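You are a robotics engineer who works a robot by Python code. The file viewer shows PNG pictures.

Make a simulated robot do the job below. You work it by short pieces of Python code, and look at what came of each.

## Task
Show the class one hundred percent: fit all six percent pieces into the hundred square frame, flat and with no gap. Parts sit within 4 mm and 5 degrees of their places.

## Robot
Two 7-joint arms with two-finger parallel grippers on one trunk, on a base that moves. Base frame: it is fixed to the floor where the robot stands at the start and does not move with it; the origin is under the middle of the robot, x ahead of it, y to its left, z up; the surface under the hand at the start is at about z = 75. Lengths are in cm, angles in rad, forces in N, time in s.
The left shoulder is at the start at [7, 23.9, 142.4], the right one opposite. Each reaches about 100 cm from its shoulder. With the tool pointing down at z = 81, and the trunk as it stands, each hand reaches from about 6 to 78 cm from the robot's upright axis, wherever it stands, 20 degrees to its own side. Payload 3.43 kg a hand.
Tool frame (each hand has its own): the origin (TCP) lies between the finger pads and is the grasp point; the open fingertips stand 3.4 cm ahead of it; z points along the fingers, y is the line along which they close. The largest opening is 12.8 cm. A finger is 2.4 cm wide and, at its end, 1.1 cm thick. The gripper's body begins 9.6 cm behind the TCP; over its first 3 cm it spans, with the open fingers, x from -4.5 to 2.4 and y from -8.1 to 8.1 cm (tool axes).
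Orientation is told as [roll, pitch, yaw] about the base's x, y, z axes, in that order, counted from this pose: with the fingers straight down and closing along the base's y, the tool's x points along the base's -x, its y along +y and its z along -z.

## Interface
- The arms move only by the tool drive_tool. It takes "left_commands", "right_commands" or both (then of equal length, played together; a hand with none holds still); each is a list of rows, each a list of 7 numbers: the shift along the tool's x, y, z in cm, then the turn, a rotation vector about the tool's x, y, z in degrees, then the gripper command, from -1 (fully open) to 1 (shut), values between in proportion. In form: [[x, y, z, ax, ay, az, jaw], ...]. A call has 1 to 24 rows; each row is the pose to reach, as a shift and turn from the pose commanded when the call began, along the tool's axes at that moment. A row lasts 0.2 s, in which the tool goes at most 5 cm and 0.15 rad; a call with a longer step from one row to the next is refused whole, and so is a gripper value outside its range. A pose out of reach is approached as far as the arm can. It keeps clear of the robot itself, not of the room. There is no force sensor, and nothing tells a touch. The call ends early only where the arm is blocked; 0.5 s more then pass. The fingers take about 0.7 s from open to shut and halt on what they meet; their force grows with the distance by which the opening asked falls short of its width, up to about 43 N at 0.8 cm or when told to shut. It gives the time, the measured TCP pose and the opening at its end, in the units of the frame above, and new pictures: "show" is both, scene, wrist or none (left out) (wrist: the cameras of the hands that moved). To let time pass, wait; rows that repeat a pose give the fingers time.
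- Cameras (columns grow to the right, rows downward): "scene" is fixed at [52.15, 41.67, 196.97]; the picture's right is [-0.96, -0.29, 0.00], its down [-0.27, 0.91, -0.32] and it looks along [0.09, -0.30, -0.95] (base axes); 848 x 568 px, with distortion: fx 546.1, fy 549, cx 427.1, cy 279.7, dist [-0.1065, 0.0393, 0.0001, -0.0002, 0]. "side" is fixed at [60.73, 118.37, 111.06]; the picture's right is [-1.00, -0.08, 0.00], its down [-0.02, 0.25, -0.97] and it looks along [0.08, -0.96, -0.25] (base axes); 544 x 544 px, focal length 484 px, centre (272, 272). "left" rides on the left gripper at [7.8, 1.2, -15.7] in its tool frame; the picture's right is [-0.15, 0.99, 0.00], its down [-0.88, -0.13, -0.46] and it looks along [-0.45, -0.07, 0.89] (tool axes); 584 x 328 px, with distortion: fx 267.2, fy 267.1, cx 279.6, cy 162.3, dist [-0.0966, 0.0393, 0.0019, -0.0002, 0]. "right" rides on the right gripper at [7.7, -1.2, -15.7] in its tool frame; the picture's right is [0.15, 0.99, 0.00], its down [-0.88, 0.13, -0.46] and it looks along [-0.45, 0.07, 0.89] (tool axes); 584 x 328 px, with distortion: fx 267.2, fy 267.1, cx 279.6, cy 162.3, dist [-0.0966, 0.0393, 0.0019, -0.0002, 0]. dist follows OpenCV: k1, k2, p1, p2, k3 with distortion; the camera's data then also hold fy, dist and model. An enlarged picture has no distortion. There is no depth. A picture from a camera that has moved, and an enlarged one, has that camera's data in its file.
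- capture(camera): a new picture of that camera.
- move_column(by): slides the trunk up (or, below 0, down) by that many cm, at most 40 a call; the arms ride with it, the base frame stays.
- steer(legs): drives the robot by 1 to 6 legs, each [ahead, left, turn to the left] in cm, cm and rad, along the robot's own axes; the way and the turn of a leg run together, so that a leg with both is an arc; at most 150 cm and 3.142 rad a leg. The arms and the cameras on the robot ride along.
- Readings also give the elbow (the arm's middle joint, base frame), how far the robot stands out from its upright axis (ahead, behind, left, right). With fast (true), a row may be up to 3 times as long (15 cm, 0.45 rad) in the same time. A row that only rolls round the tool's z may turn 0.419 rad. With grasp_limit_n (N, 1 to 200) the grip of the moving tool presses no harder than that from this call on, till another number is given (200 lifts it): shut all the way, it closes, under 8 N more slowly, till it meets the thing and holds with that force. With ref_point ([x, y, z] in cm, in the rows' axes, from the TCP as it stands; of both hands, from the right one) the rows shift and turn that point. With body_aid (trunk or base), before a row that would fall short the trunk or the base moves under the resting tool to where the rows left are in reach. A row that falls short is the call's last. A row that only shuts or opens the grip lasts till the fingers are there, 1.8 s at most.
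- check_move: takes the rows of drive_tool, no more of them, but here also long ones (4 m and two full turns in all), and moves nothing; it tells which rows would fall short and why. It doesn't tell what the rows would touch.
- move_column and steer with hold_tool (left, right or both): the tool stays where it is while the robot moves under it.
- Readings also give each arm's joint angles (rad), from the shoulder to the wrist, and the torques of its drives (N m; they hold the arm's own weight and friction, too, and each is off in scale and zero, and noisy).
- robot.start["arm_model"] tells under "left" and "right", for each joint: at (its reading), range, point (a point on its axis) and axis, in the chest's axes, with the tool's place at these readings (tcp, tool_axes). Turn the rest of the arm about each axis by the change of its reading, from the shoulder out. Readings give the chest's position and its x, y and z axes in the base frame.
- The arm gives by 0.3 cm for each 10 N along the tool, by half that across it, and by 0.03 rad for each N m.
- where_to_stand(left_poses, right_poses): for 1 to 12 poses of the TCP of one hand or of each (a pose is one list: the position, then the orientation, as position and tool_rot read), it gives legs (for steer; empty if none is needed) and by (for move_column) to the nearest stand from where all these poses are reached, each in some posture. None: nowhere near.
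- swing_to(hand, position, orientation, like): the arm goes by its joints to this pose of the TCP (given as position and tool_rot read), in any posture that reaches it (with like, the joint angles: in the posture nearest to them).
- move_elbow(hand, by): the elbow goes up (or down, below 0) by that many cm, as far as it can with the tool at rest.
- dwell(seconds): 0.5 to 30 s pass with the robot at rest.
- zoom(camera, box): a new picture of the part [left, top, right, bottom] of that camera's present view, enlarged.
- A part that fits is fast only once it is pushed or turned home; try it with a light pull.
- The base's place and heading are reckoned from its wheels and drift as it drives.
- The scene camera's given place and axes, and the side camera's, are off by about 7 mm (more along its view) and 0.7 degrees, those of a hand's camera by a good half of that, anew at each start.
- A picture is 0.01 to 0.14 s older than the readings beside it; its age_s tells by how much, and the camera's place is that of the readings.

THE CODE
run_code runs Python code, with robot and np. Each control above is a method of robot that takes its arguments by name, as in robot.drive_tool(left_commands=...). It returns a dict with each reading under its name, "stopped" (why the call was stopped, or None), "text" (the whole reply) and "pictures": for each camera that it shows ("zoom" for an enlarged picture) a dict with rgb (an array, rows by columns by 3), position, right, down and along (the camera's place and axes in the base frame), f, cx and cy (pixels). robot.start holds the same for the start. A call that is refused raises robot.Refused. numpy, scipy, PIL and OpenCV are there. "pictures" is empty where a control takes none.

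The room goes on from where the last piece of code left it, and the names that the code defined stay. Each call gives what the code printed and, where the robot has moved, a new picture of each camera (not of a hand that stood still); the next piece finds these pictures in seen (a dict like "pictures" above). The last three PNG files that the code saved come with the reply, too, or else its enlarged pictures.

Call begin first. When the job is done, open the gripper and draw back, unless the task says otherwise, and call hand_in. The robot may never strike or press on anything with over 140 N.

Request:
begin()

```text
The code runs in /workdir/runs/start0.
time_s: 0.0
left_position: [52.51, 27.01, 108.92]
left_tool_rot: [0.0, 0.002, 0.001]
left_width: 12.82
left_joint angles: [0.962, 0.846, -1.031, 2.046, 1.241, -1.792, 1.052]
left_joint torques: [20.22, 9.9, 9.08, 1.63, 0.08, -0.14, -0.19]
left_elbow: [32.78, 54.15, 126.42]
right_position: [70.37, -16.06, 101.71]
right_tool_rot: [-0.002, 0.0, 0.0]
right_width: 12.78
right_joint angles: [1.021, 0.356, -1.004, 1.278, 0.97, -1.719, 0.724]
right_joint torques: [33.53, 2.14, 6.78, 3.97, 0.04, -0.02, 0.19]
right_elbow: [43.0, -36.18, 122.71]
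trunk travel left (down, up): [-90.4, 3.6]
robot x, y, heading: [0.19, -0.06, -0.005]
stands out: [75.9, 29.9, 62.5, 45.1]
chest position: [0.72, 0.15, 142.35]
chest axes: [[1.0, 0.0, -0.0043], [0.0, 1.0, -0.0007], [0.0043, 0.0007, 1.0]]
at 0 s; pictures: scene, right, left, side
```

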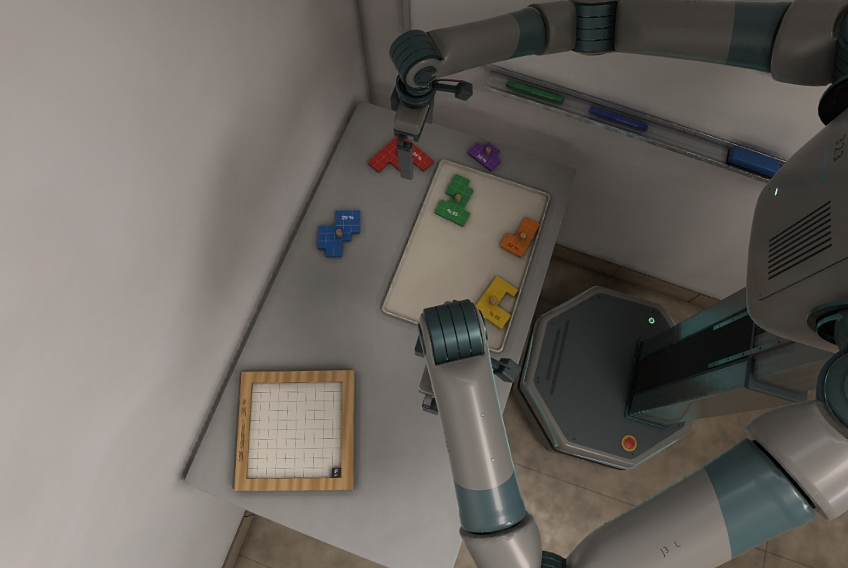

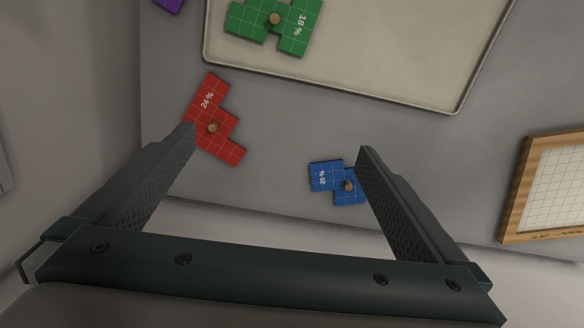

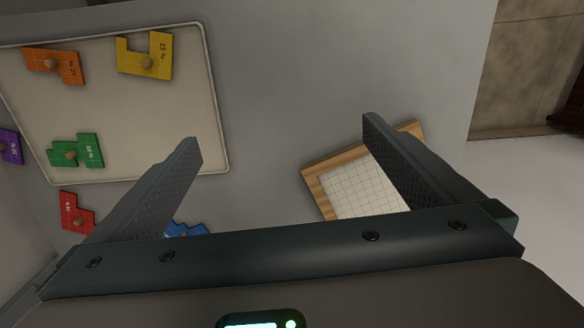

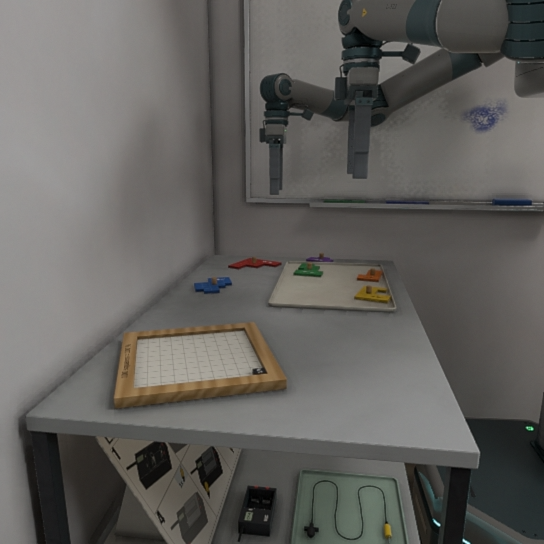

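```python
import cv2, json
from PIL import Image
print(robot.start.keys())
print(robot.start['arm_model'])
for k,v in robot.start['pictures'].items():
    print(k,{a:b for a,b in v.items() if a!='rgb'})
z=robot.zoom(camera='scene',box=[220,355,375,505])
print(z['text'])
p=z['pictures']['zoom']; print({a:b for a,b in p.items() if a!='rgb'}, p['rgb'].shape)
Image.fromarray(p['rgb']).save('a.png')
z2=robot.zoom(camera='scene',box=[300,125,440,270]); Image.fromarray(z2['pictures']['zoom']['rgb']).save('b.png')
z3=robot.zoom(camera='scene',box=[400,130,580,340]); Image.fromarray(z3['pictures']['zoom']['rgb']).save('c.png')
```

```text
dict_keys(['stopped', 'text', 'time_s', 'left_position', 'left_tool_rot', 'left_width', 'left_joint angles', 'left_joint torques', 'left_elbow', 'right_position', 'right_tool_rot', 'right_width', 'right_joint angles', 'right_joint torques', 'right_elbow', 'trunk travel left (down, up)', 'robot x, y, heading', 'stands out', 'chest position', 'chest axes', 'pictures', 'arm_model'])
{'left': {'at': [0.96185, 0.84648, -1.03132, 2.04518, 1.24163, -1.7921, 1.05313], 'range': [[-1.15192, 2.96706], [-0.40143, 2.56563], [-2.56563, 2.56563], [0.03491, 2.51327], [-2.86234, 2.86234], [-2.00713, 2.00713], [-3.00197, 3.00197]], 'point': [[6.38, 16.23, 0.08], [6.38, 23.84, 0.08], [13.39, 33.47, -4.75], [32.41, 54.09, -15.84], [40.4, 46.28, -14.45], [51.41, 26.87, -9.36], [51.46, 26.88, -14.86]], 'axis': [[0.0, -1.0, -0.0007], [0.5684, -0.0006, 0.8228], [-0.5452, -0.7492, 0.3761], [-0.1711, -0.3398, -0.9248], [-0.4811, 0.848, -0.2225], [-0.869, -0.4948, -0.007], [-0.0076, -0.0008, 1.0]], 'slides': [False, False, False, False, False, False, False], 'tcp': [51.59, 26.89, -32.96], 'tool_axes': [[-1.0, 0.0, -0.0076], [0.0, 1.0, 0.0008], [0.0076, 0.0008, -1.0]]}, 'right':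 {'at': [1.02154, 0.35675, -1.00356, 1.27706, 0.97023, -1.71897, 0.72379], 'range': [[-1.15192, 2.96706], [-0.40143, 2.56563], [-2.56563, 2.56563], [0.03491, 2.51327], [-2.86234, 2.86234], [-2.00713, 2.00713], [-3.00197, 3.00197]], 'point': [[6.38, -16.43, 0.05], [6.38, -24.04, 0.05], [16.68, -28.53, -6.2], [42.44, -36.41, -19.77], [52.41, -31.19, -19.92], [69.34, -16.19, -16.41], [69.38, -16.19, -21.91]], 'axis': [[0.0, -1.0, -0.0007], [-0.5184, 0.0006, -0.8552], [0.8013, -0.3489, -0.486], [0.2768, -0.504, 0.8182], [0.7396, 0.6553, 0.1534], [0.6625, -0.749, 0.0052], [0.0079, 0.0, -1.0]], 'slides': [False, False, False, False, False, False, False], 'tcp': [69.53, -16.19, -40.01], 'tool_axes': [[-1.0, -0.0004, -0.0079], [-0.0004, 1.0, 0.0], [0.0079, 0.0, -1.0]]}}
scene {'position': array([ 52.15,  41.67, 196.97]), 'right': array([-0.9579, -0.287 ,  0.    ]), 'down': array([-0.2723,  0.9088, -0.3162]), 'along': array([ 0.0908, -0.3029, -0.9487]), 'f': 546.1, 'cx': 427.1, 'cy': 279.7, 'fy': 549.0, 'dist': array([-1.065e-01,  3.930e-02,  1.000e-04, -2.000e-04,  0.000e+00]), 'model': 'radial', 'age_s': 0.025}
right {'position': array([ 62.73, -17.03, 117.4 ]), 'right': array([-0.1468,  0.9892, -0.0019]), 'down': array([0.8803, 0.1315, 0.4557]), 'along': array([ 0.451 ,  0.0653, -0.8902]), 'f': 267.2, 'cx': 279.6, 'cy': 162.3, 'fy': 267.1, 'dist': array([-0.0966,  0.0393,  0.0019, -0.0002,  0.    ]), 'model': 'radial', 'age_s': 0.033}
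left {'position': array([ 44.86,  28.2 , 124.63]), 'right': array([ 1.479e-01,  9.890e-01, -4.000e-04]), 'down': array([ 0.8807, -0.1315,  0.4552]), 'along': array([ 0.4502, -0.0676, -0.8904]), 'f': 267.2, 'cx': 279.6, 'cy': 162.3, 'fy': 267.1, 'dist': array([-0.0966,  0.0393,  0.0019, -0.0002,  0.    ]), 'model': 'radial', 'age_s': 0.032}
side {'position': array([ 60.73, 118.37, 111.06]), 'right': array([-0.9965, -0.084 ,  0.    ]), 'down': array([-0.0211,  0.25  , -0.968 ]), 'along': array([ 0.0813, -0.9646, -0.2509]), 'f': 484.4, 'cx': 272.0, 'cy': 272.0, 'age_s': 0.024}
3.66 times; it has an f, cx and cy of its own
{'position': array([ 52.15,  41.67, 196.97]), 'right': array([-0.9579, -0.287 ,  0.    ]), 'down': array([-0.2723,  0.9088, -0.3162]), 'along': array([ 0.0908, -0.3029, -0.9487]), 'f': 1999.5, 'cx': 910.7, 'cy': -275.0, 'age_s': 0.025} (572, 848, 3)
at 0 s; pictures: a.png, b.png, c.png
```

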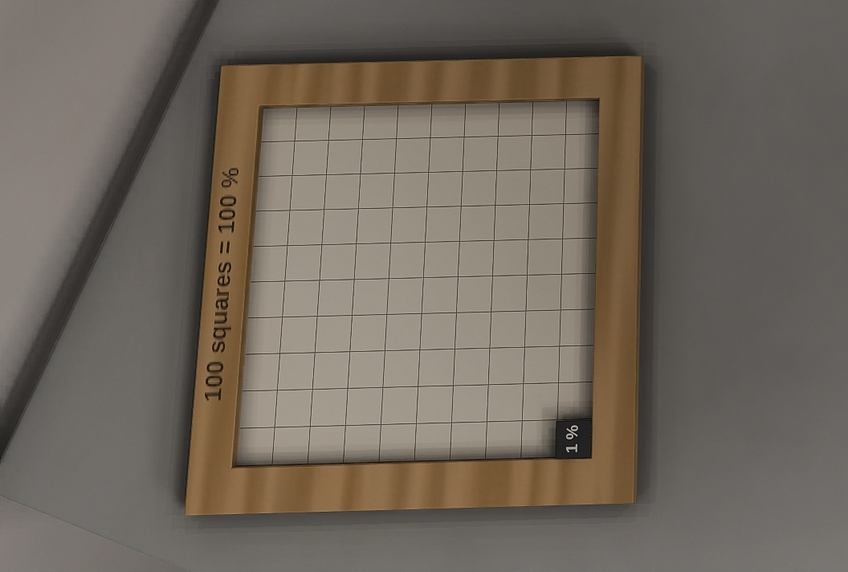

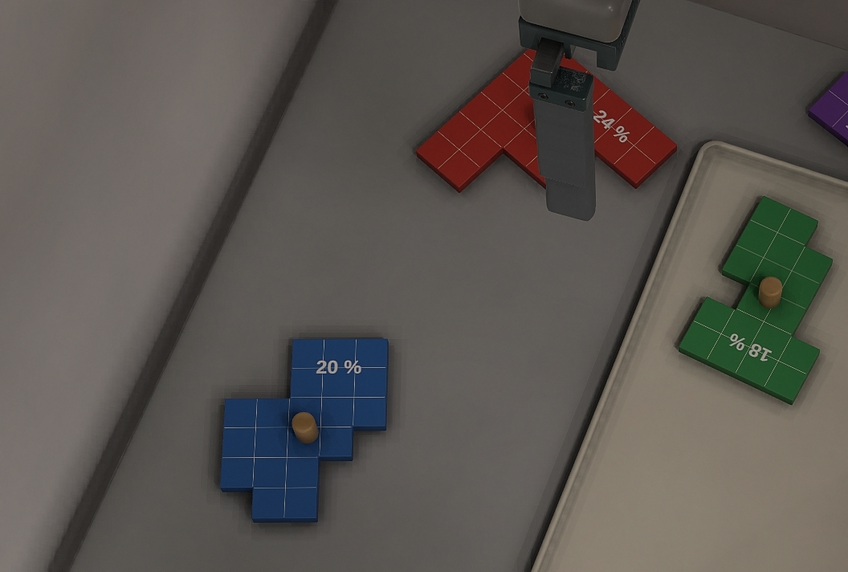

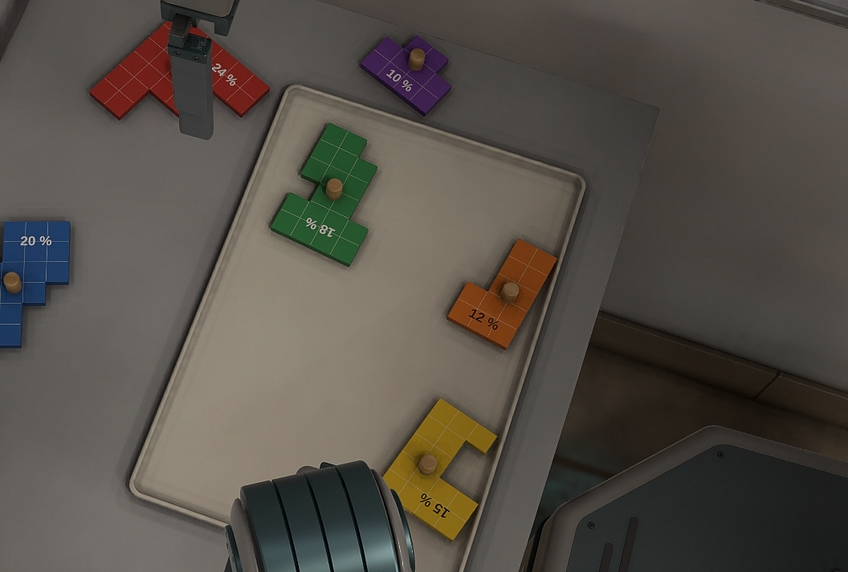

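```python
def proj(p,P):
    P=np.asarray(P,float); d=P-p['position']
    R=np.array([p['right'],p['down'],p['along']])
    c=d@R.T
    x=c[...,0]/c[...,2]; y=c[...,1]/c[...,2]
    if 'dist' in p and p['dist'] is not None:
        k1,k2,p1,p2,k3=p['dist']; r2=x*x+y*y
        s=1+k1*r2+k2*r2*r2+k3*r2**3
        x,y=x*s+2*p1*x*y+p2*(r2+2*x*x), y*s+p1*(r2+2*y*y)+2*p2*x*y
    return np.stack([p['f']*x+p['cx'],p.get('fy',p['f'])*y+p['cy']],-1)
def ray(p,uv):
    uv=np.asarray(uv,float).reshape(-1,2)
    K=np.array([[p['f'],0,p['cx']],[0,p.get('fy',p['f']),p['cy']],[0,0,1.]])
    dist=np.array(p['dist'],float) if 'dist' in p and p['dist'] is not None else np.zeros(5)
    n=cv2.undistortPointsIter(uv.reshape(-1,1,2),K,dist,None,None,(3,50,1e-9)).reshape(-1,2)
    R=np.array([p['right'],p['down'],p['along']])
    return np.c_[n,np.ones(len(n))]@R
def hit(p,uv,z):
    r=ray(p,uv); t=(z-p['position'][2])/r[:,2]
    return p['position']+r*t[:,None]
def topview(p,c,half,z,s=20,grid=True):
    # image: up = +x, left = +y
    n=int(2*half*s)
    v,u=np.mgrid[0:n,0:n]
    X=c[0]+half-(v+.5)/s; Y=c[1]+half-(u+.5)/s
    uv=proj(p,np.stack([X,Y,np.full_like(X,z)],-1)).astype(np.float32)
    im=cv2.remap(p['rgb'],uv[...,0],uv[...,1],cv2.INTER_CUBIC)
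    if grid:
        im=im.copy()
        for x in range(int(np.ceil(c[0]-half)),int(c[0]+half)+1):
            if x%5==0:
                vv=int((c[0]+half-x)*s); cv2.line(im,(0,vv),(12,vv),(255,255,0),1); cv2.putText(im,str(x),(14,vv+4),0,0.4,(255,255,0),1)
        for y in range(int(np.ceil(c[1]-half)),int(c[1]+half)+1):
            if y%5==0:
                uu=int((c[1]+half-y)*s); cv2.line(im,(uu,0),(uu,12),(255,255,0),1); cv2.putText(im,str(y),(uu-8,24),0,0.4,(255,255,0),1)
    return im
def save(im,n): Image.fromarray(im).save(n)
sc=robot.start['pictures']['scene']
pos={}
for n,uv in dict(frame=(295,430),blue=(339,233),red=(400,152),green=(458,197),purple=(488,151),orange=(522,237),yellow=(492,301)).items():
    pos[n]=hit(sc,uv,76.5)[0]; print(n,pos[n].round(1))
ims=[]
for n in ['blue','green','purple','orange','yellow']:
    uv=proj(sc,pos[n])
    zz=robot.zoom(camera='scene',box=[int(uv[0]-60),int(uv[1]-42),int(uv[0]+60),int(uv[1]+42)])['pictures']['zoom']
    ims.append(topview(zz,pos[n],9,76,s=24))
zz=robot.zoom(camera='right',box=[150,50,290,180])['pictures']['zoom']
ims.append(topview(zz,pos['red'],9,76,s=24))
save(np.vstack([np.hstack(ims[:3]),np.hstack(ims[3:])]),'a.png')
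save(topview(p,pos['frame'],20,75.5,s=22),'b.png')
save(topview(sc,(65,5),60,75,s=8),'c.png')
```

```text
frame [81.2 44.  76.5]
blue [87.3 -2.  76.5]
red [ 80.  -27.4  76.5]
green [ 62.5 -19.4  76.5]
purple [ 58.7 -34.1  76.5]
orange [ 45.  -13.6  76.5]
yellow [47.9  3.8 76.5]
at 0 s; pictures: a.png, b.png, c.png
```

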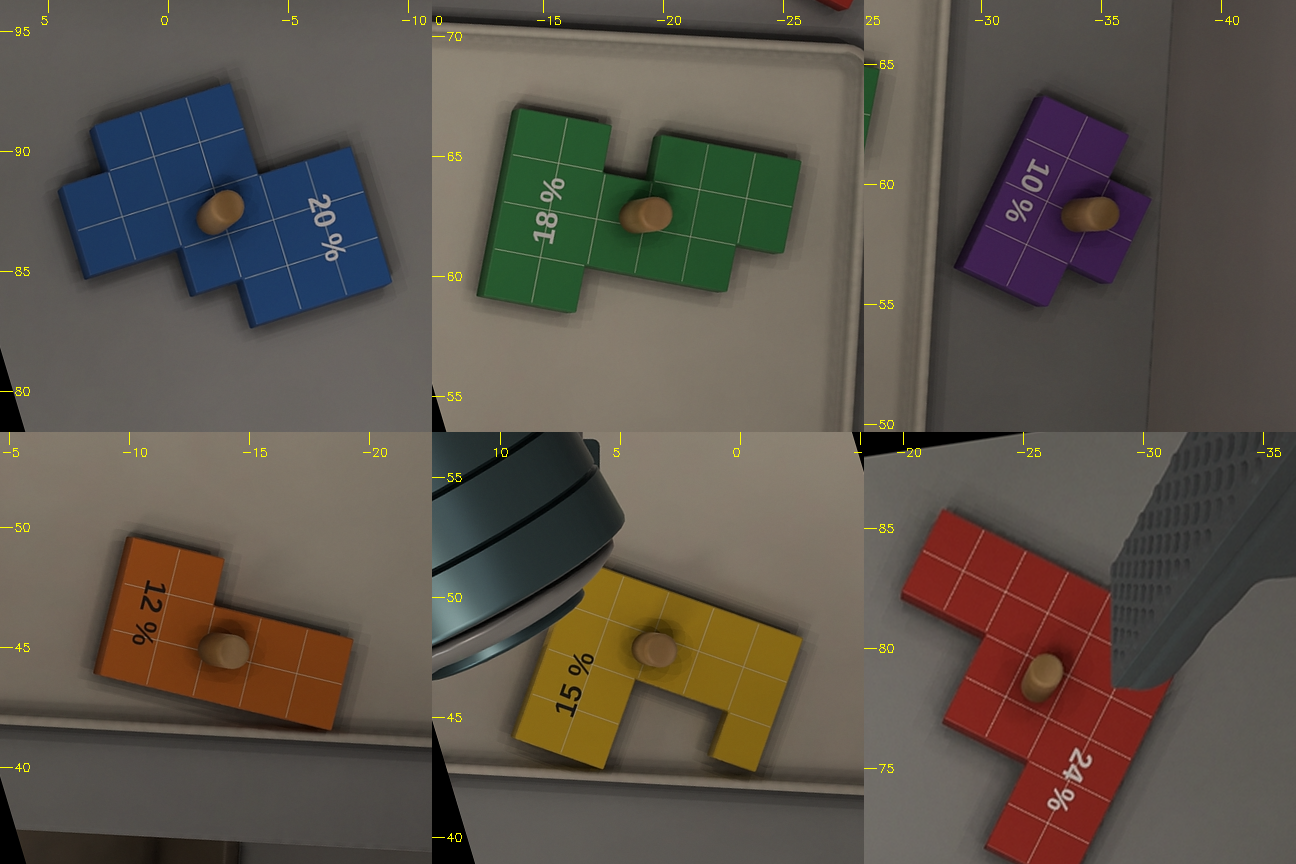

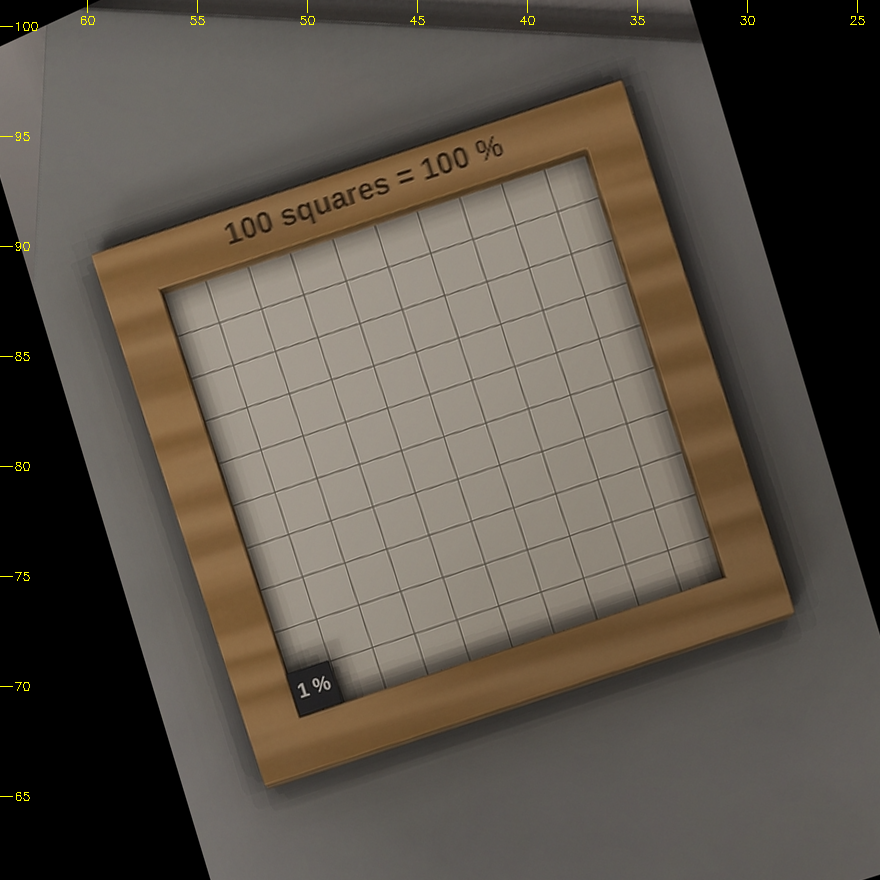

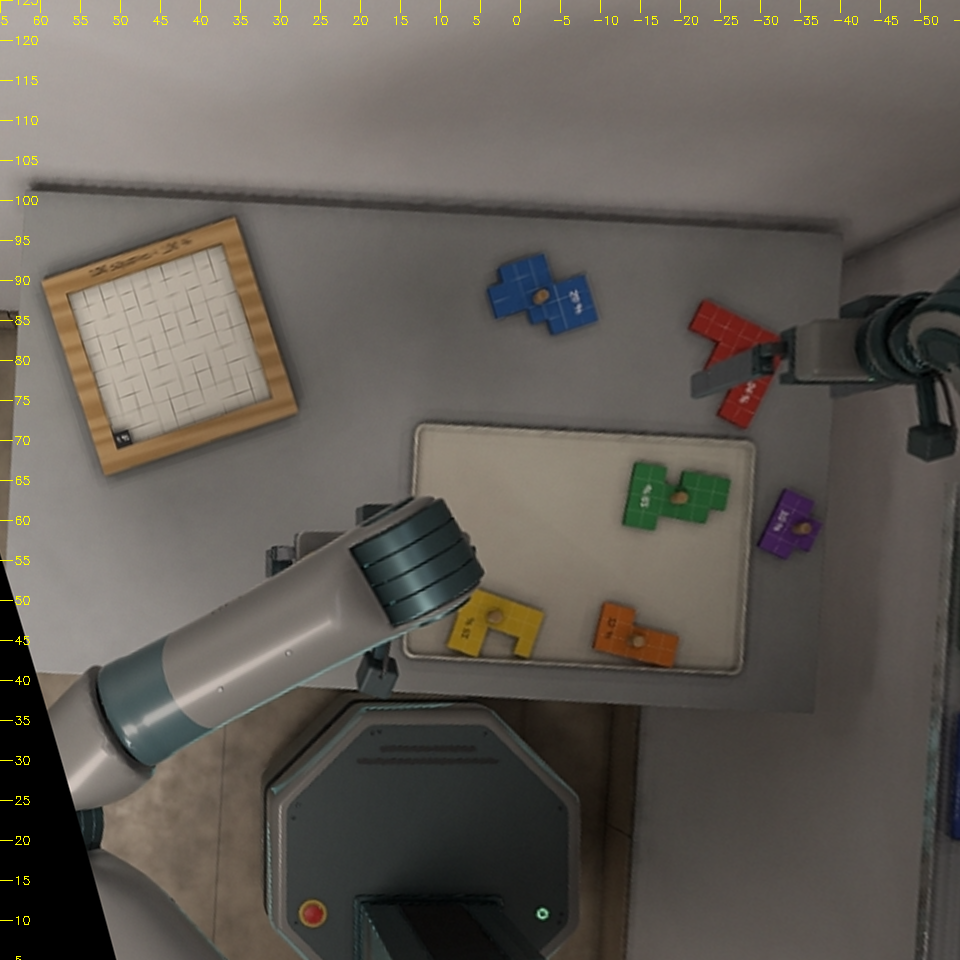

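```python
shapes=dict(
 blue=["..XXX","..XXX","XXXXX","XXXX.","XXX..",".XX.."],
 green=["XX.XXX","XXXXXX","XXXXX.","XX...."],
 purple=["XX.","XXX","XXX","XX."],
 orange=["XX...","XXXXX","XXXXX"],
 yellow=["XXXXX","XXXXX","XX..X","XX..."],
 red=["XXXXXX","XXXXXX","..XXXX","..XXXX","....XX","....XX"])
A={k:np.array([[c=='X' for c in r] for r in v]) for k,v in shapes.items()}
print({k:int(v.sum()) for k,v in A.items()})
sols=[]
def solve(board,left,acc):
    if not left: sols.append(list(acc)); return
    r,c=np.argwhere(~board)[0]
    for n in left:
        for k in range(4):
            a=np.rot90(A[n],k); c0=c-np.argmax(a[0]); h,w=a.shape
            if c0<0 or c0+w>10 or r+h>10: continue
            if (board[r:r+h,c0:c0+w]&a).any(): continue
            b=board.copy(); b[r:r+h,c0:c0+w]|=a
            solve(b,[m for m in left if m!=n],acc+[(n,k,int(r),int(c0))])
b=np.zeros((10,10),bool); b[9,0]=True
solve(b,list(A),[])
for s in sols:
    g=np.full((10,10),'#')
    for n,k,r,c in s:
        a=np.rot90(A[n],k); g[r:r+a.shape[0],c:c+a.shape[1]][a]=n[0].upper()
    print(s); print('\n'.join(' '.join(r) for r in g))
save(robot.zoom(camera='side',box=[180,235,410,325])['pictures']['zoom']['rgb'],'a.png')
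save(robot.zoom(camera='side',box=[100,300,300,420])['pictures']['zoom']['rgb'],'b.png')
save(robot.zoom(camera='side',box=[300,380,544,544])['pictures']['zoom']['rgb'],'c.png')
```

```text
{'blue': 20, 'green': 18, 'purple': 10, 'orange': 12, 'yellow': 15, 'red': 24}
[('red', 1, 0, 0), ('yellow', 3, 0, 6), ('green', 3, 2, 4), ('blue', 0, 4, 0), ('orange', 1, 5, 7), ('purple', 1, 7, 3)]
R R R R R R Y Y Y Y
R R R R R R Y Y Y Y
R R R R G G G G Y Y
R R R R G G G G Y Y
R R B B B G G Y Y Y
R R B B B G G G O O
B B B B B G G G O O
B B B B P P G G O O
B B B P P P P O O O
# B B P P P P O O O
at 0 s; pictures: a.png, b.png, c.png
```

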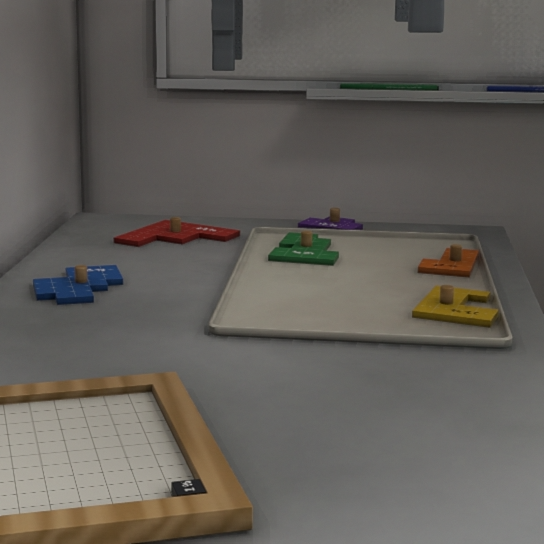

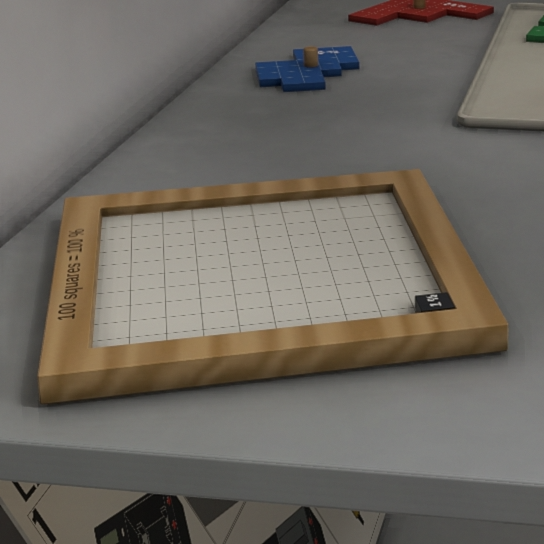

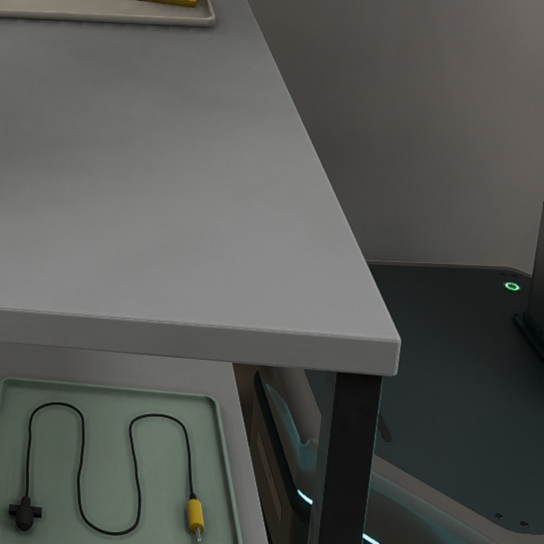

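```python
sd=robot.start['pictures']['side']; lf=robot.start['pictures']['left']; rt=robot.start['pictures']['right']
def tri(obs):
    M=np.zeros((3,3)); b=np.zeros(3)
    for p,uv in obs:
        r=ray(p,uv)[0]; r/=np.linalg.norm(r); Q=np.eye(3)-np.outer(r,r); M+=Q; b+=Q@p['position']
    X=np.linalg.solve(M,b)
    return X,[float(np.linalg.norm(proj(p,X)-np.array(uv)).round(1)) for p,uv in obs]
print('eraser',tri([(sc,(755,160)),(sd,(512,202))]))
print('green marker',tri([(sc,(535,93)),(sd,(343,201))]))
print('blue marker',tri([(sc,(618,118)),(sd,(408,201))]))
print('table far left',tri([(sc,(185,479)),(sd,(27,418))]))
print('table far right',tri([(sc,(358,101)),(sd,(215,254))]))
print('table near right',tri([(sc,(576,168)),(sd,(394,261))]))
print('table near left',hit(sd,(479,452),75))
print('base led',tri([(sc,(651,320)),(sd,(529,428))]))
for uv in [(520,385),(540,317),(595,287),(560,448),(630,468)]: print(hit(sc,uv,25).round(1))
for n,P in dict(redF=(84.5,50.3),yelF=(90.1,39.5),blue=(87.3,-2),red=(79,-26),purple=(58.7,-34.1)).items():
    pose=[P[0],P[1],80.5,0,0,0]
    print(n,'L',robot.where_to_stand(left_poses=[pose])['text'])
    print(n,'R',robot.where_to_stand(right_poses=[pose])['text'])
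```

```text
eraser (array([ -0.59715127, -38.94826001,  94.23280834]), [2.0, 1.6])
green marker (array([ 51.12798687, -41.16128663,  93.90621486]), [0.4, 0.3])
blue marker (array([ 31.14372554, -40.01428611,  94.19308813]), [2.7, 1.9])
table far left (array([100.65944333,  60.90388499,  74.33993782]), [2.9, 4.5])
table far right (array([ 94.40229633, -39.24780422,  76.15511662]), [4.2, 3.3])
table near right (array([ 35.13041837, -36.61919034,  75.2825669 ]), [3.3, 2.7])
table near left [[39.91983819 64.77055583 75.        ]]
base led (array([ -6.15036859, -20.08221997,  27.18661667]), [2.4, 2.8])
[[30.7 11.6 25. ]]
[[ 29.7 -11.6  25. ]]
[[ 14.2 -26.9  25. ]]
[[14.2 26.8 25. ]]
[[-8.  26.7 25. ]]
redF L legs: [[7.5, 45.0, 0.0], [0.0, 0.0, -0.524]]
by: -30.0
redF R legs: [[7.5, 52.5, 0.0], [0.0, 0.0, 0.524]]
by: -30.0
yelF L legs: [[7.5, 45.0, 0.0], [0.0, 0.0, -1.047]]
by: -30.0
yelF R legs: [[7.5, 45.0, 0.0], [0.0, 0.0, 1.047]]
by: -20.0
blue L legs: [[0.0, 0.0, -1.047]]
by: -30.0
blue R legs: [[0.0, 0.0, 1.047]]
by: -30.0
red L legs: [[0.0, -7.5, 0.0], [0.0, 0.0, -1.047]]
by: -30.0
red R legs: [[0.0, 0.0, 0.524]]
by: -30.0
purple L legs: [[0.0, -7.5, 0.0], [0.0, 0.0, -0.524]]
by: -30.0
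purple R legs: []
by: -10.0
at 0 s; pictures: scene, side
```

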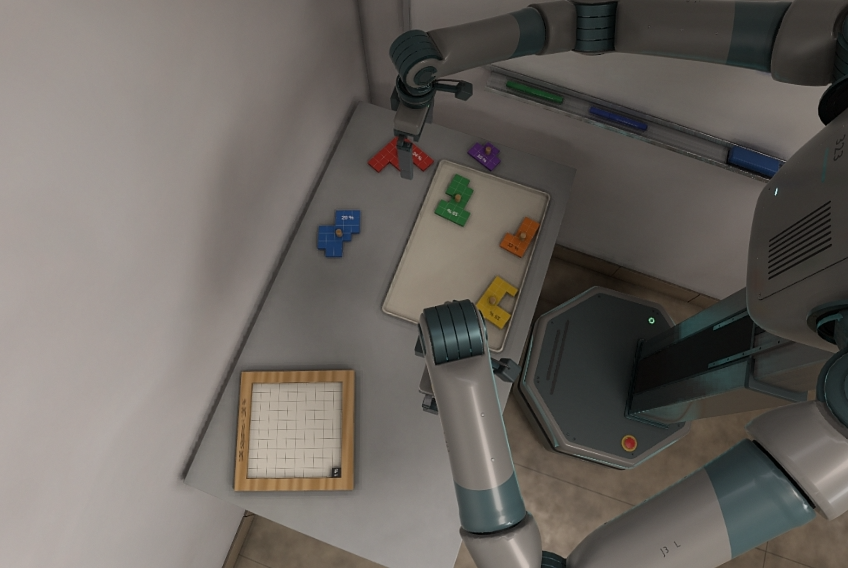

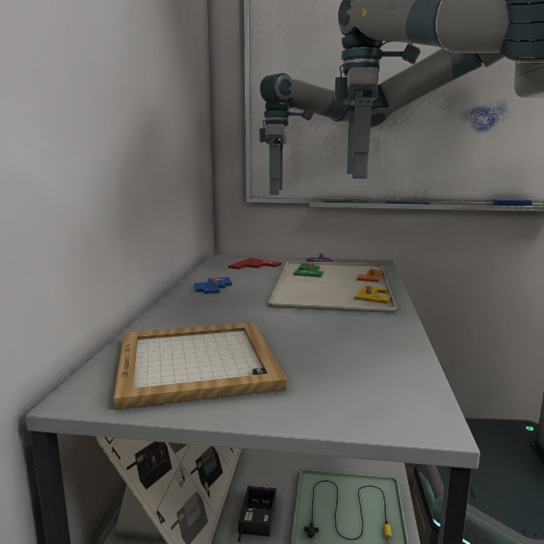

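```python
import time
from scipy.spatial.transform import Rotation as Rot
R0=np.diag([-1.,1,-1])
def rpy2R(r): return Rot.from_euler('xyz',r).as_matrix()@R0
def R2rpy(R): return Rot.from_matrix(R@R0.T).as_euler('xyz')
S=dict(robot.start)
jaw={'left':-1.,'right':-1.}
def upd(r):
    for k,v in r.items():
        if k not in('pictures','text'): S[k]=v
    if r.get('stopped'): print('STOPPED:',r['stopped'])
    return r
def pose(h): return np.array(S[h+'_position'],float), rpy2R(S[h+'_tool_rot'])
def mkrows(h,P,R,j=None,step=4.0,astep=0.12,hold=0):
    p0,Rc=pose(h)
    d=Rc.T@(np.asarray(P,float)-p0); rv=Rot.from_matrix(Rc.T@R).as_rotvec()
    n=max(1,int(np.ceil(max(np.linalg.norm(d)/step,np.linalg.norm(rv)/astep))))
    j=jaw[h] if j is None else j
    rows=[[*(d*i/n),*np.degrees(rv*i/n),j] for i in range(1,n+1)]
    rows+= [rows[-1]]*hold
    return [[float(x) for x in r] for r in rows]
def go(h,P=None,R=None,j=None,step=4.0,astep=0.12,hold=0,**kw):
    p0,Rc=pose(h)
    P=p0 if P is None else P; R=Rc if R is None else R
    while True:
        rows=mkrows(h,P,R,j,step,astep,hold)
        last=len(rows)<=24
        r=upd(robot.drive_tool(**{h+'_commands':rows[:24]},**kw))
        if j is not None: jaw[h]=j
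        if last or r.get('stopped'): return r
def st(h):
    print(h,S[h+'_position'],S[h+'_tool_rot'],'w',S[h+'_width'],'q',S[h+'_joint angles'],'elbow',S[h+'_elbow'],'t',S['time_s'])
print(hit(lf,(565,120),0),hit(lf,(565,120),30))
Rl=rpy2R([0,-0.45,1.57])
print(robot.check_move(left_commands=mkrows('left',[45,40,112],Rl))['text'])
r=go('left',[45,40,112],Rl); st('left'); print(r['text'])
```

```text
[[105.01195045 167.02794934   0.        ]] [[ 90.53262353 133.61032534  30.        ]]
every row is in reach
left [44.88, 39.93, 112.01] [0.001, -0.445, 1.565] w 12.82 q [1.255, 1.068, -1.466, 2.279, 1.171, -1.951, 2.744] elbow [29.18, 59.91, 135.42] t 4.1
time_s: 4.1
left_position: [44.88, 39.93, 112.01]
left_tool_rot: [0.001, -0.445, 1.565]
left_width: 12.82
left_joint angles: [1.255, 1.068, -1.466, 2.279, 1.171, -1.951, 2.744]
left_joint torques: [16.81, 7.65, 8.66, 1.09, -0.05, -0.59, -0.17]
left_elbow: [29.18, 59.91, 135.42]
right_position: [70.34, -16.05, 101.72]
right_tool_rot: [-0.002, 0.002, 0.0]
right_width: 12.78
right_joint angles: [1.021, 0.356, -1.004, 1.276, 0.97, -1.719, 0.723]
right_joint torques: [33.28, 2.72, 7.62, 4.3, 0.08, 0.0, 0.11]
right_elbow: [42.93, -36.26, 122.33]
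left joints allow a turn about the tool's z of: [5.76, -0.175]
trunk travel left (down, up): [-90.4, 3.6]
robot x, y, heading: [0.19, -0.06, -0.005]
stands out: [75.9, 29.9, 67.1, 45.0]
chest position: [0.68, 0.18, 142.38]
chest axes: [[1.0, 0.0, -0.0041], [0.0, 1.0, -0.0009], [0.0041, 0.0009, 1.0]]
at 4 s; pictures: scene, left, side
```

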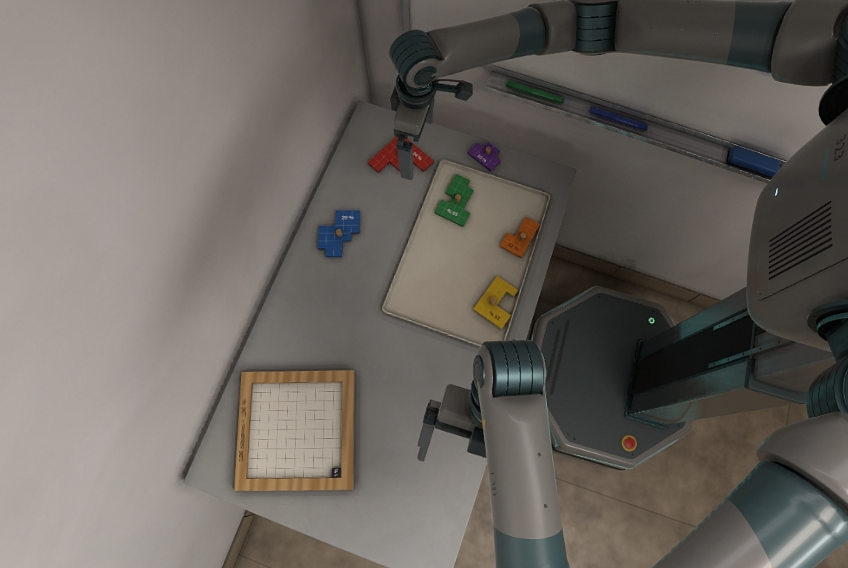

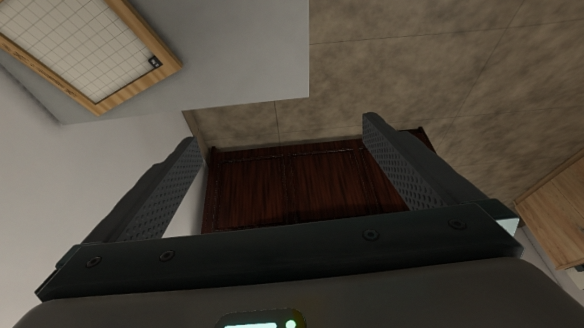

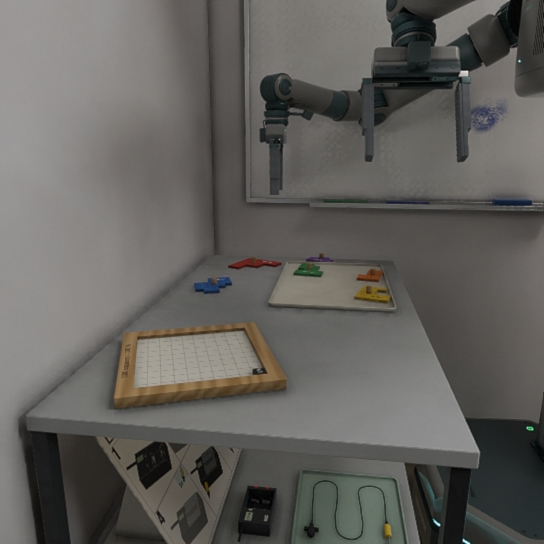

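```python
l2=seen['left']
for uv in [(215,148),(360,137),(425,128),(584,152),(520,200),(584,20)]: print(uv,hit(l2,uv,0).round(0))
AM=robot.start['arm_model']
def fk(h,q,full=False):
    m=AM[h]; T=np.eye(4); pts=[]; axs=[]
    for i in range(7):
        a=np.array(m['axis'][i]); a=a/np.linalg.norm(a); p_=np.array(m['point'][i])
        pts.append(T[:3,:3]@p_+T[:3,3]); axs.append(T[:3,:3]@a)
        Ri=Rot.from_rotvec(a*(q[i]-m['at'][i])).as_matrix(); Ti=np.eye(4); Ti[:3,:3]=Ri; Ti[:3,3]=p_-Ri@p_
        T=T@Ti
    P=T[:3,:3]@np.array(m['tcp'])+T[:3,3]; R=T[:3,:3]@np.array(m['tool_axes']).T
    return (P,R,np.array(pts),np.array(axs)) if full else (P,R)
def chestT(): return np.array(S['chest position']),np.array(S['chest axes']).T
cp,cR=chestT(); P,R=fk('left',S['left_joint angles']); print(cp+cR@P,R2rpy(cR@R))
from scipy.optimize import least_squares
def ik(h,P,R,q0,chest,w=0.05):
    cp,cR=chest; Pl=cR.T@(np.array(P)-cp); Rl=cR.T@R; rg=np.array(AM[h]['range'])
    q0=np.clip(q0,rg[:,0]+.06,rg[:,1]-.06)
    def f(q):
        p_,r_=fk(h,q); return np.r_[p_-Pl,20*Rot.from_matrix(r_@Rl.T).as_rotvec(),w*(q-q0)]
    s=least_squares(f,q0,bounds=(rg[:,0]+.05,rg[:,1]-.05))
    pts=fk(h,s.x,True)[2]
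    return s.x,np.linalg.norm(s.fun[:6]),(cp+pts@cR.T)
T_=dict(redF=(84.5,50.3),yelF=(90.1,39.5),oraF=(78,35),bluF=(77,48),blue=(87.3,-2),red=(79,-26),purple=(58.7,-34.1),green=(62.5,-19.4),orange=(45,-13.6),yellow=(47.9,3.8))
for (bx,by,bh,bz) in [(2,30,0.87,115),(2,28,1.0,115),(2,40,0.7,115)]:
    ch=(np.array([bx,by,bz]),Rot.from_euler('z',bh).as_matrix()); print(bx,by,bh,bz)
    for n,P in T_.items():
        q,e,pts=ik('right',[*P,80.5],rpy2R([0,0,0]),np.array(S['right_joint angles']),ch)
        print('  ',n,q.round(2),round(e,2),pts[3].round(0))
```

```text
(215, 148) [[100. 160.   0.]]
(360, 137) [[ -1. 169.  -0.]]
(425, 128) [[-46. 168.   0.]]
(584, 152) [[-200.  226.    0.]]
(520, 200) [[-197.  311.    0.]]
(584, 20) [[-105.  103.    0.]]
[ 44.60670151  39.88883053 112.32961678] [-0.00607679 -0.44586765  1.56940159]
2 30 0.87 115
   redF [ 1.02  0.77 -0.77  1.12  1.05 -1.74  1.02] 0.0 [ 65.  23. 100.]
   yelF [ 0.98  0.93 -0.75  1.06  1.11 -1.68  0.83] 0.0 [ 65.  17. 102.]
   oraF [ 0.75  1.2  -0.78  1.66  1.31 -1.6   1.21] 0.0 [ 63.   5. 104.]
   bluF [ 0.86  0.87 -0.71  1.5   1.11 -1.8   1.25] 0.0 [64. 17. 98.]
   blue [ 0.96  1.68 -1.43  1.19  1.82 -1.18  0.33] 0.0 [ 57.  -9. 116.]
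   red [ 1.73  1.96 -1.97  0.91  1.68 -1.34 -0.18] 0.0 [ 47. -17. 112.]
   purple [ 1.76  2.47 -1.77  1.33  1.44 -1.46 -0.24] 0.0 [ 27. -23. 108.]
   green [ 1.51  2.36 -1.88  1.72  1.56 -1.22  0.22] 0.0 [ 31. -23. 116.]
   orange [ 0.97  2.52 -2.09  2.23  1.45 -0.6   0.51] 0.0 [ 27. -20. 132.]
   yellow [ 1.15  2.26 -1.91  2.46  1.26 -0.95  1.11] 1.73 [ 36. -21. 124.]
2 28 1.0 115
   redF [ 0.92  0.93 -0.71  1.21  1.11 -1.72  1.08] 0.0 [ 66.  22. 101.]
   yelF [ 0.86  1.1  -0.71  1.14  1.21 -1.63  0.89] 0.0 [ 67.  15. 103.]
   oraF [ 0.79  1.42 -0.98  1.72  1.44 -1.41  1.27] 0.0 [ 65.   4. 110.]
   bluF [ 0.78  1.04 -0.69  1.56  1.2  -1.72  1.32] 0.0 [ 66.  16. 100.]
   blue [ 1.2   1.84 -1.72  1.23  1.85 -1.14  0.33] 0.0 [ 57.  -9. 117.]
   red [ 1.86  2.15 -1.84  0.92  1.46 -1.46 -0.19] 0.0 [ 47. -16. 108.]
   purple [ 0.04  1.76 -2.52  1.32  1.16  1.    1.43] 0.0 [ 60.  -5. 121.]
   green [ 1.49  2.52 -1.9   1.72  1.58 -1.2   0.19] 0.0 [ 31. -22. 116.]
   orange [ 0.61  2.38 -2.29  2.22  1.25 -0.06  0.82] 0.0 [ 42. -12. 138.]
   yellow [ 1.19  2.42 -2.01  2.46  1.27 -0.92  1.06] 1.98 [ 36. -20. 125.]
2 40 0.7 115
   redF [ 1.03  0.72 -0.8   1.16  1.04 -1.75  0.94] 0.0 [ 63.  25. 100.]
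   yelF [ 1.03  0.85 -0.79  1.03  1.09 -1.69  0.71] 0.0 [ 63.  20. 102.]
   oraF [ 0.77  1.13 -0.76  1.64  1.26 -1.66  1.06] 0.0 [ 59.   7. 102.]
   bluF [ 0.88  0.83 -0.75  1.53  1.11 -1.81  1.16] 0.0 [61. 19. 98.]
   blue [ 0.75  1.47 -0.98  0.93  1.65 -1.35  0.12] 0.0 [ 54.  -3. 111.]
   red [ 0.37  1.42 -0.45  0.17  1.62 -1.41 -0.64] 0.45 [ 54.  -3. 109.]
   purple [ 1.84  2.17 -1.83  0.97  1.47 -1.45 -0.48] 0.0 [ 30. -16. 108.]
   green [ 1.5   2.15 -1.87  1.47  1.64 -1.22  0.01] 0.0 [ 31. -16. 115.]
   orange [ 0.03  2.17 -1.81  2.03  0.85  0.22  1.3 ] 0.0 [ 45.  -4. 136.]
   yellow [ 1.07  2.21 -1.82  2.38  1.28 -0.91  0.93] 0.0 [ 30. -15. 125.]
at 4 s; pictures: none, as the robot has not moved
```

```python
r=go('right',[62,-16,108],rpy2R([0,0,0])); st('right')
r=upd(robot.steer(legs=[[0,32,0],[0,0,0.8]])); print(r['text'])
```

```text
STOPPED: stopped in row 3 (right hand): the arm was blocked; the commanded pose is now the measured one
right [68.16, -15.81, 103.48] [-0.002, 0.002, 0.0] w 12.78 q [1.007, 0.391, -0.99, 1.396, 0.988, -1.775, 0.789] elbow [42.43, -37.67, 122.3] t 5.1
time_s: 9.5
left_position: [3.53, 91.74, 112.07]
left_tool_rot: [0.001, -0.444, 2.351]
left_width: 12.82
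left_joint angles: [1.255, 1.066, -1.466, 2.279, 1.171, -1.951, 2.745]
left_joint torques: [16.91, 8.47, 8.07, 0.58, -0.25, -0.41, -0.23]
left_elbow: [-21.83, 94.96, 135.6]
right_position: [59.35, 68.87, 103.41]
right_tool_rot: [-0.003, 0.002, 0.786]
right_width: 12.78
right_joint angles: [1.009, 0.389, -0.991, 1.396, 0.988, -1.775, 0.791]
right_joint torques: [31.65, 1.7, 8.0, 4.04, 0.06, 0.03, 0.25]
right_elbow: [56.52, 35.29, 122.34]
trunk travel left (down, up): [-90.4, 3.6]
robot x, y, heading: [0.01, 31.92, 0.787]
stands out: [73.8, 29.9, 67.0, 46.4]
chest position: [0.36, 32.32, 142.35]
chest axes: [[0.7057, 0.7085, -0.0042], [-0.7085, 0.7057, -0.0003], [0.0027, 0.0032, 1.0]]
at 10 s; pictures: scene, right, left, side
```

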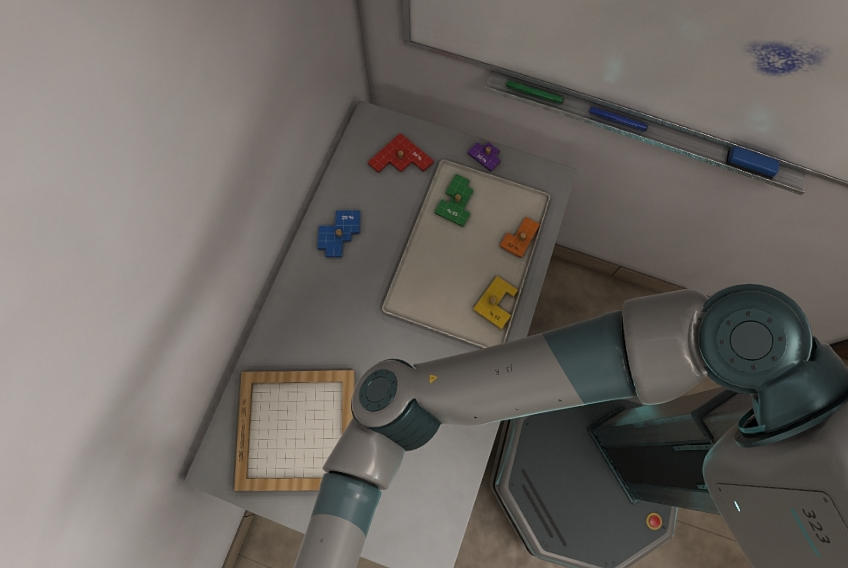

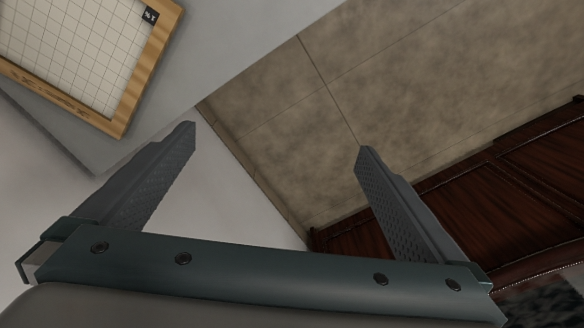

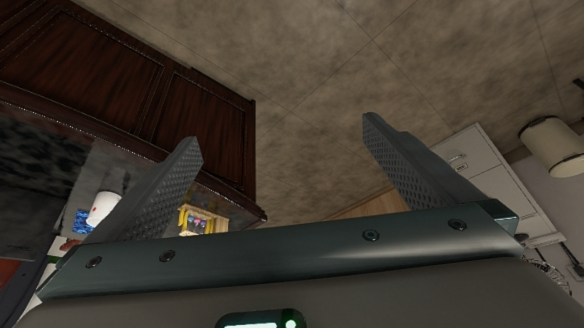

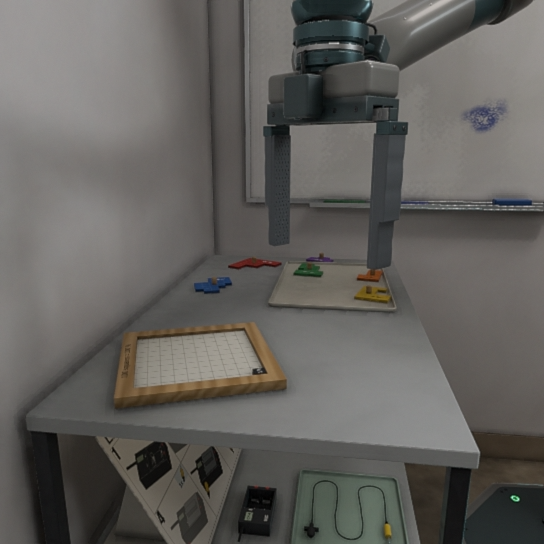

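```python
r=upd(robot.move_column(by=-26,hold_tool='right')); st('right'); st('left')
hd=S['robot x, y, heading'][2]
r=upd(robot.steer(legs=[[float(3*np.cos(hd)-2*np.sin(hd)),float(-3*np.sin(hd)-2*np.cos(hd)),0]])); print(r['text'])
```

```text
right [59.31, 68.82, 103.47] [-0.004, 0.002, 0.786] w 12.78 q [1.457, 0.424, -1.058, 1.436, 1.388, -2.014, 0.944] elbow [60.86, 37.74, 113.71] t 13.8
left [3.49, 91.81, 86.06] [0.001, -0.444, 2.351] w 12.82 q [1.262, 1.066, -1.473, 2.276, 1.173, -1.95, 2.744] elbow [-21.74, 95.17, 109.4] t 13.8
time_s: 15.1
left_position: [6.48, 89.73, 86.23]
left_tool_rot: [0.002, -0.447, 2.35]
left_width: 12.82
left_joint angles: [1.262, 1.065, -1.475, 2.276, 1.173, -1.948, 2.744]
left_joint torques: [16.89, 8.95, 8.53, 0.81, -0.25, -0.45, -0.22]
left_elbow: [-18.56, 93.04, 109.43]
right_position: [62.53, 66.76, 103.36]
right_tool_rot: [-0.003, 0.003, 0.787]
right_width: 12.78
right_joint angles: [1.457, 0.424, -1.058, 1.436, 1.388, -2.014, 0.942]
right_joint torques: [34.39, 0.06, 9.94, 0.26, 0.04, -0.01, 0.08]
right_elbow: [64.26, 35.63, 113.35]
trunk travel left (down, up): [-64.5, 29.5]
robot x, y, heading: [2.54, 29.72, 0.786]
stands out: [74.0, 29.9, 66.9, 47.7]
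chest position: [3.31, 30.18, 116.4]
chest axes: [[0.7065, 0.7077, -0.0044], [-0.7078, 0.7065, 0.0003], [0.0033, 0.0029, 1.0]]
at 15 s; pictures: scene, right, left, side
```

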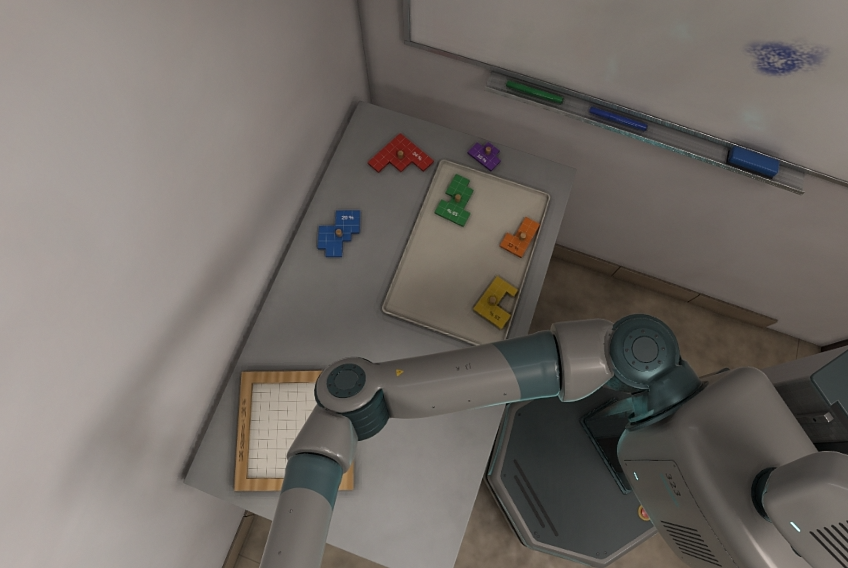

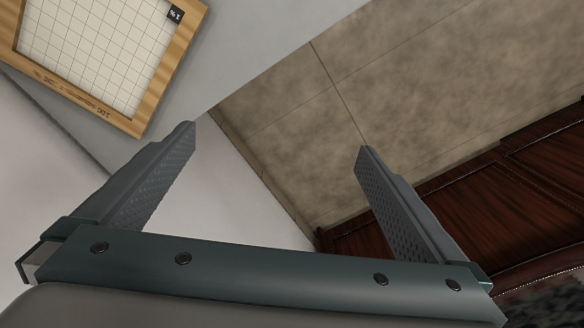

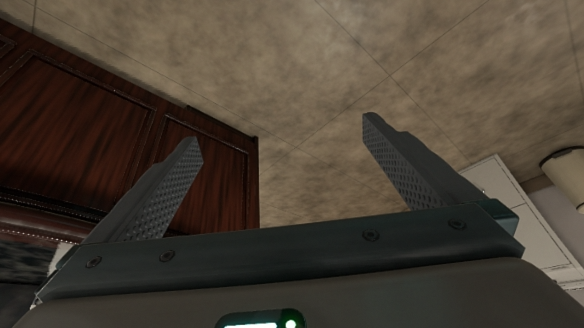

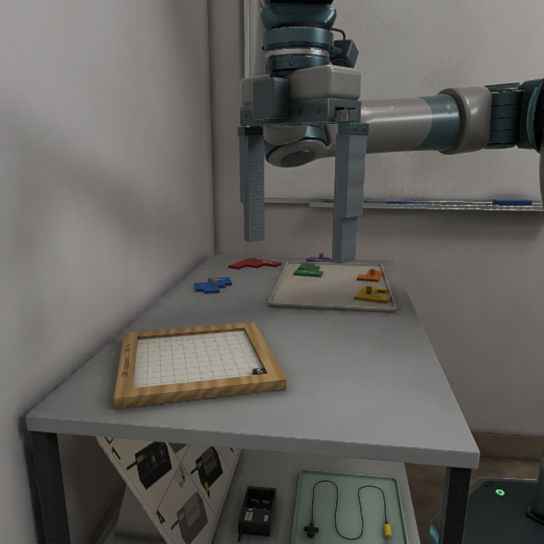

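```python
H='right'
def chk(P,R,h='right'):
    rows=mkrows(h,P,R,step=6,astep=0.2)
    return robot.check_move(**{h+'_commands':rows})['text']
print(chk([76,42,93],rpy2R([0,0,0.31])))
r=go(H,[76,42,93],rpy2R([0,0,0.31])); st(H)
t0=time.time()
zz=robot.zoom(camera='right',box=[170,60,390,230])['pictures']['zoom']; print(time.time()-t0)
print({a:b for a,b in zz.items() if a!='rgb'}); save(zz['rgb'],'a.png')
```

```text
every row is in reach
right [75.81, 41.9, 93.31] [0.004, 0.0, 0.308] w 12.78 q [1.443, 1.068, -1.379, 1.696, 1.52, -1.653, 1.098] elbow [66.75, 8.99, 114.37] t 18.0
0.737694263458252
{'position': array([ 68.64,  38.49, 108.76]), 'right': array([-0.4401,  0.8979,  0.0048]), 'down': array([0.7997, 0.3895, 0.457 ]), 'along': array([ 0.4085,  0.205 , -0.8895]), 'f': 500.7, 'cx': 290.9, 'cy': 197.9, 'age_s': 0.037}
at 18 s; pictures: scene, right, side, a.png
```

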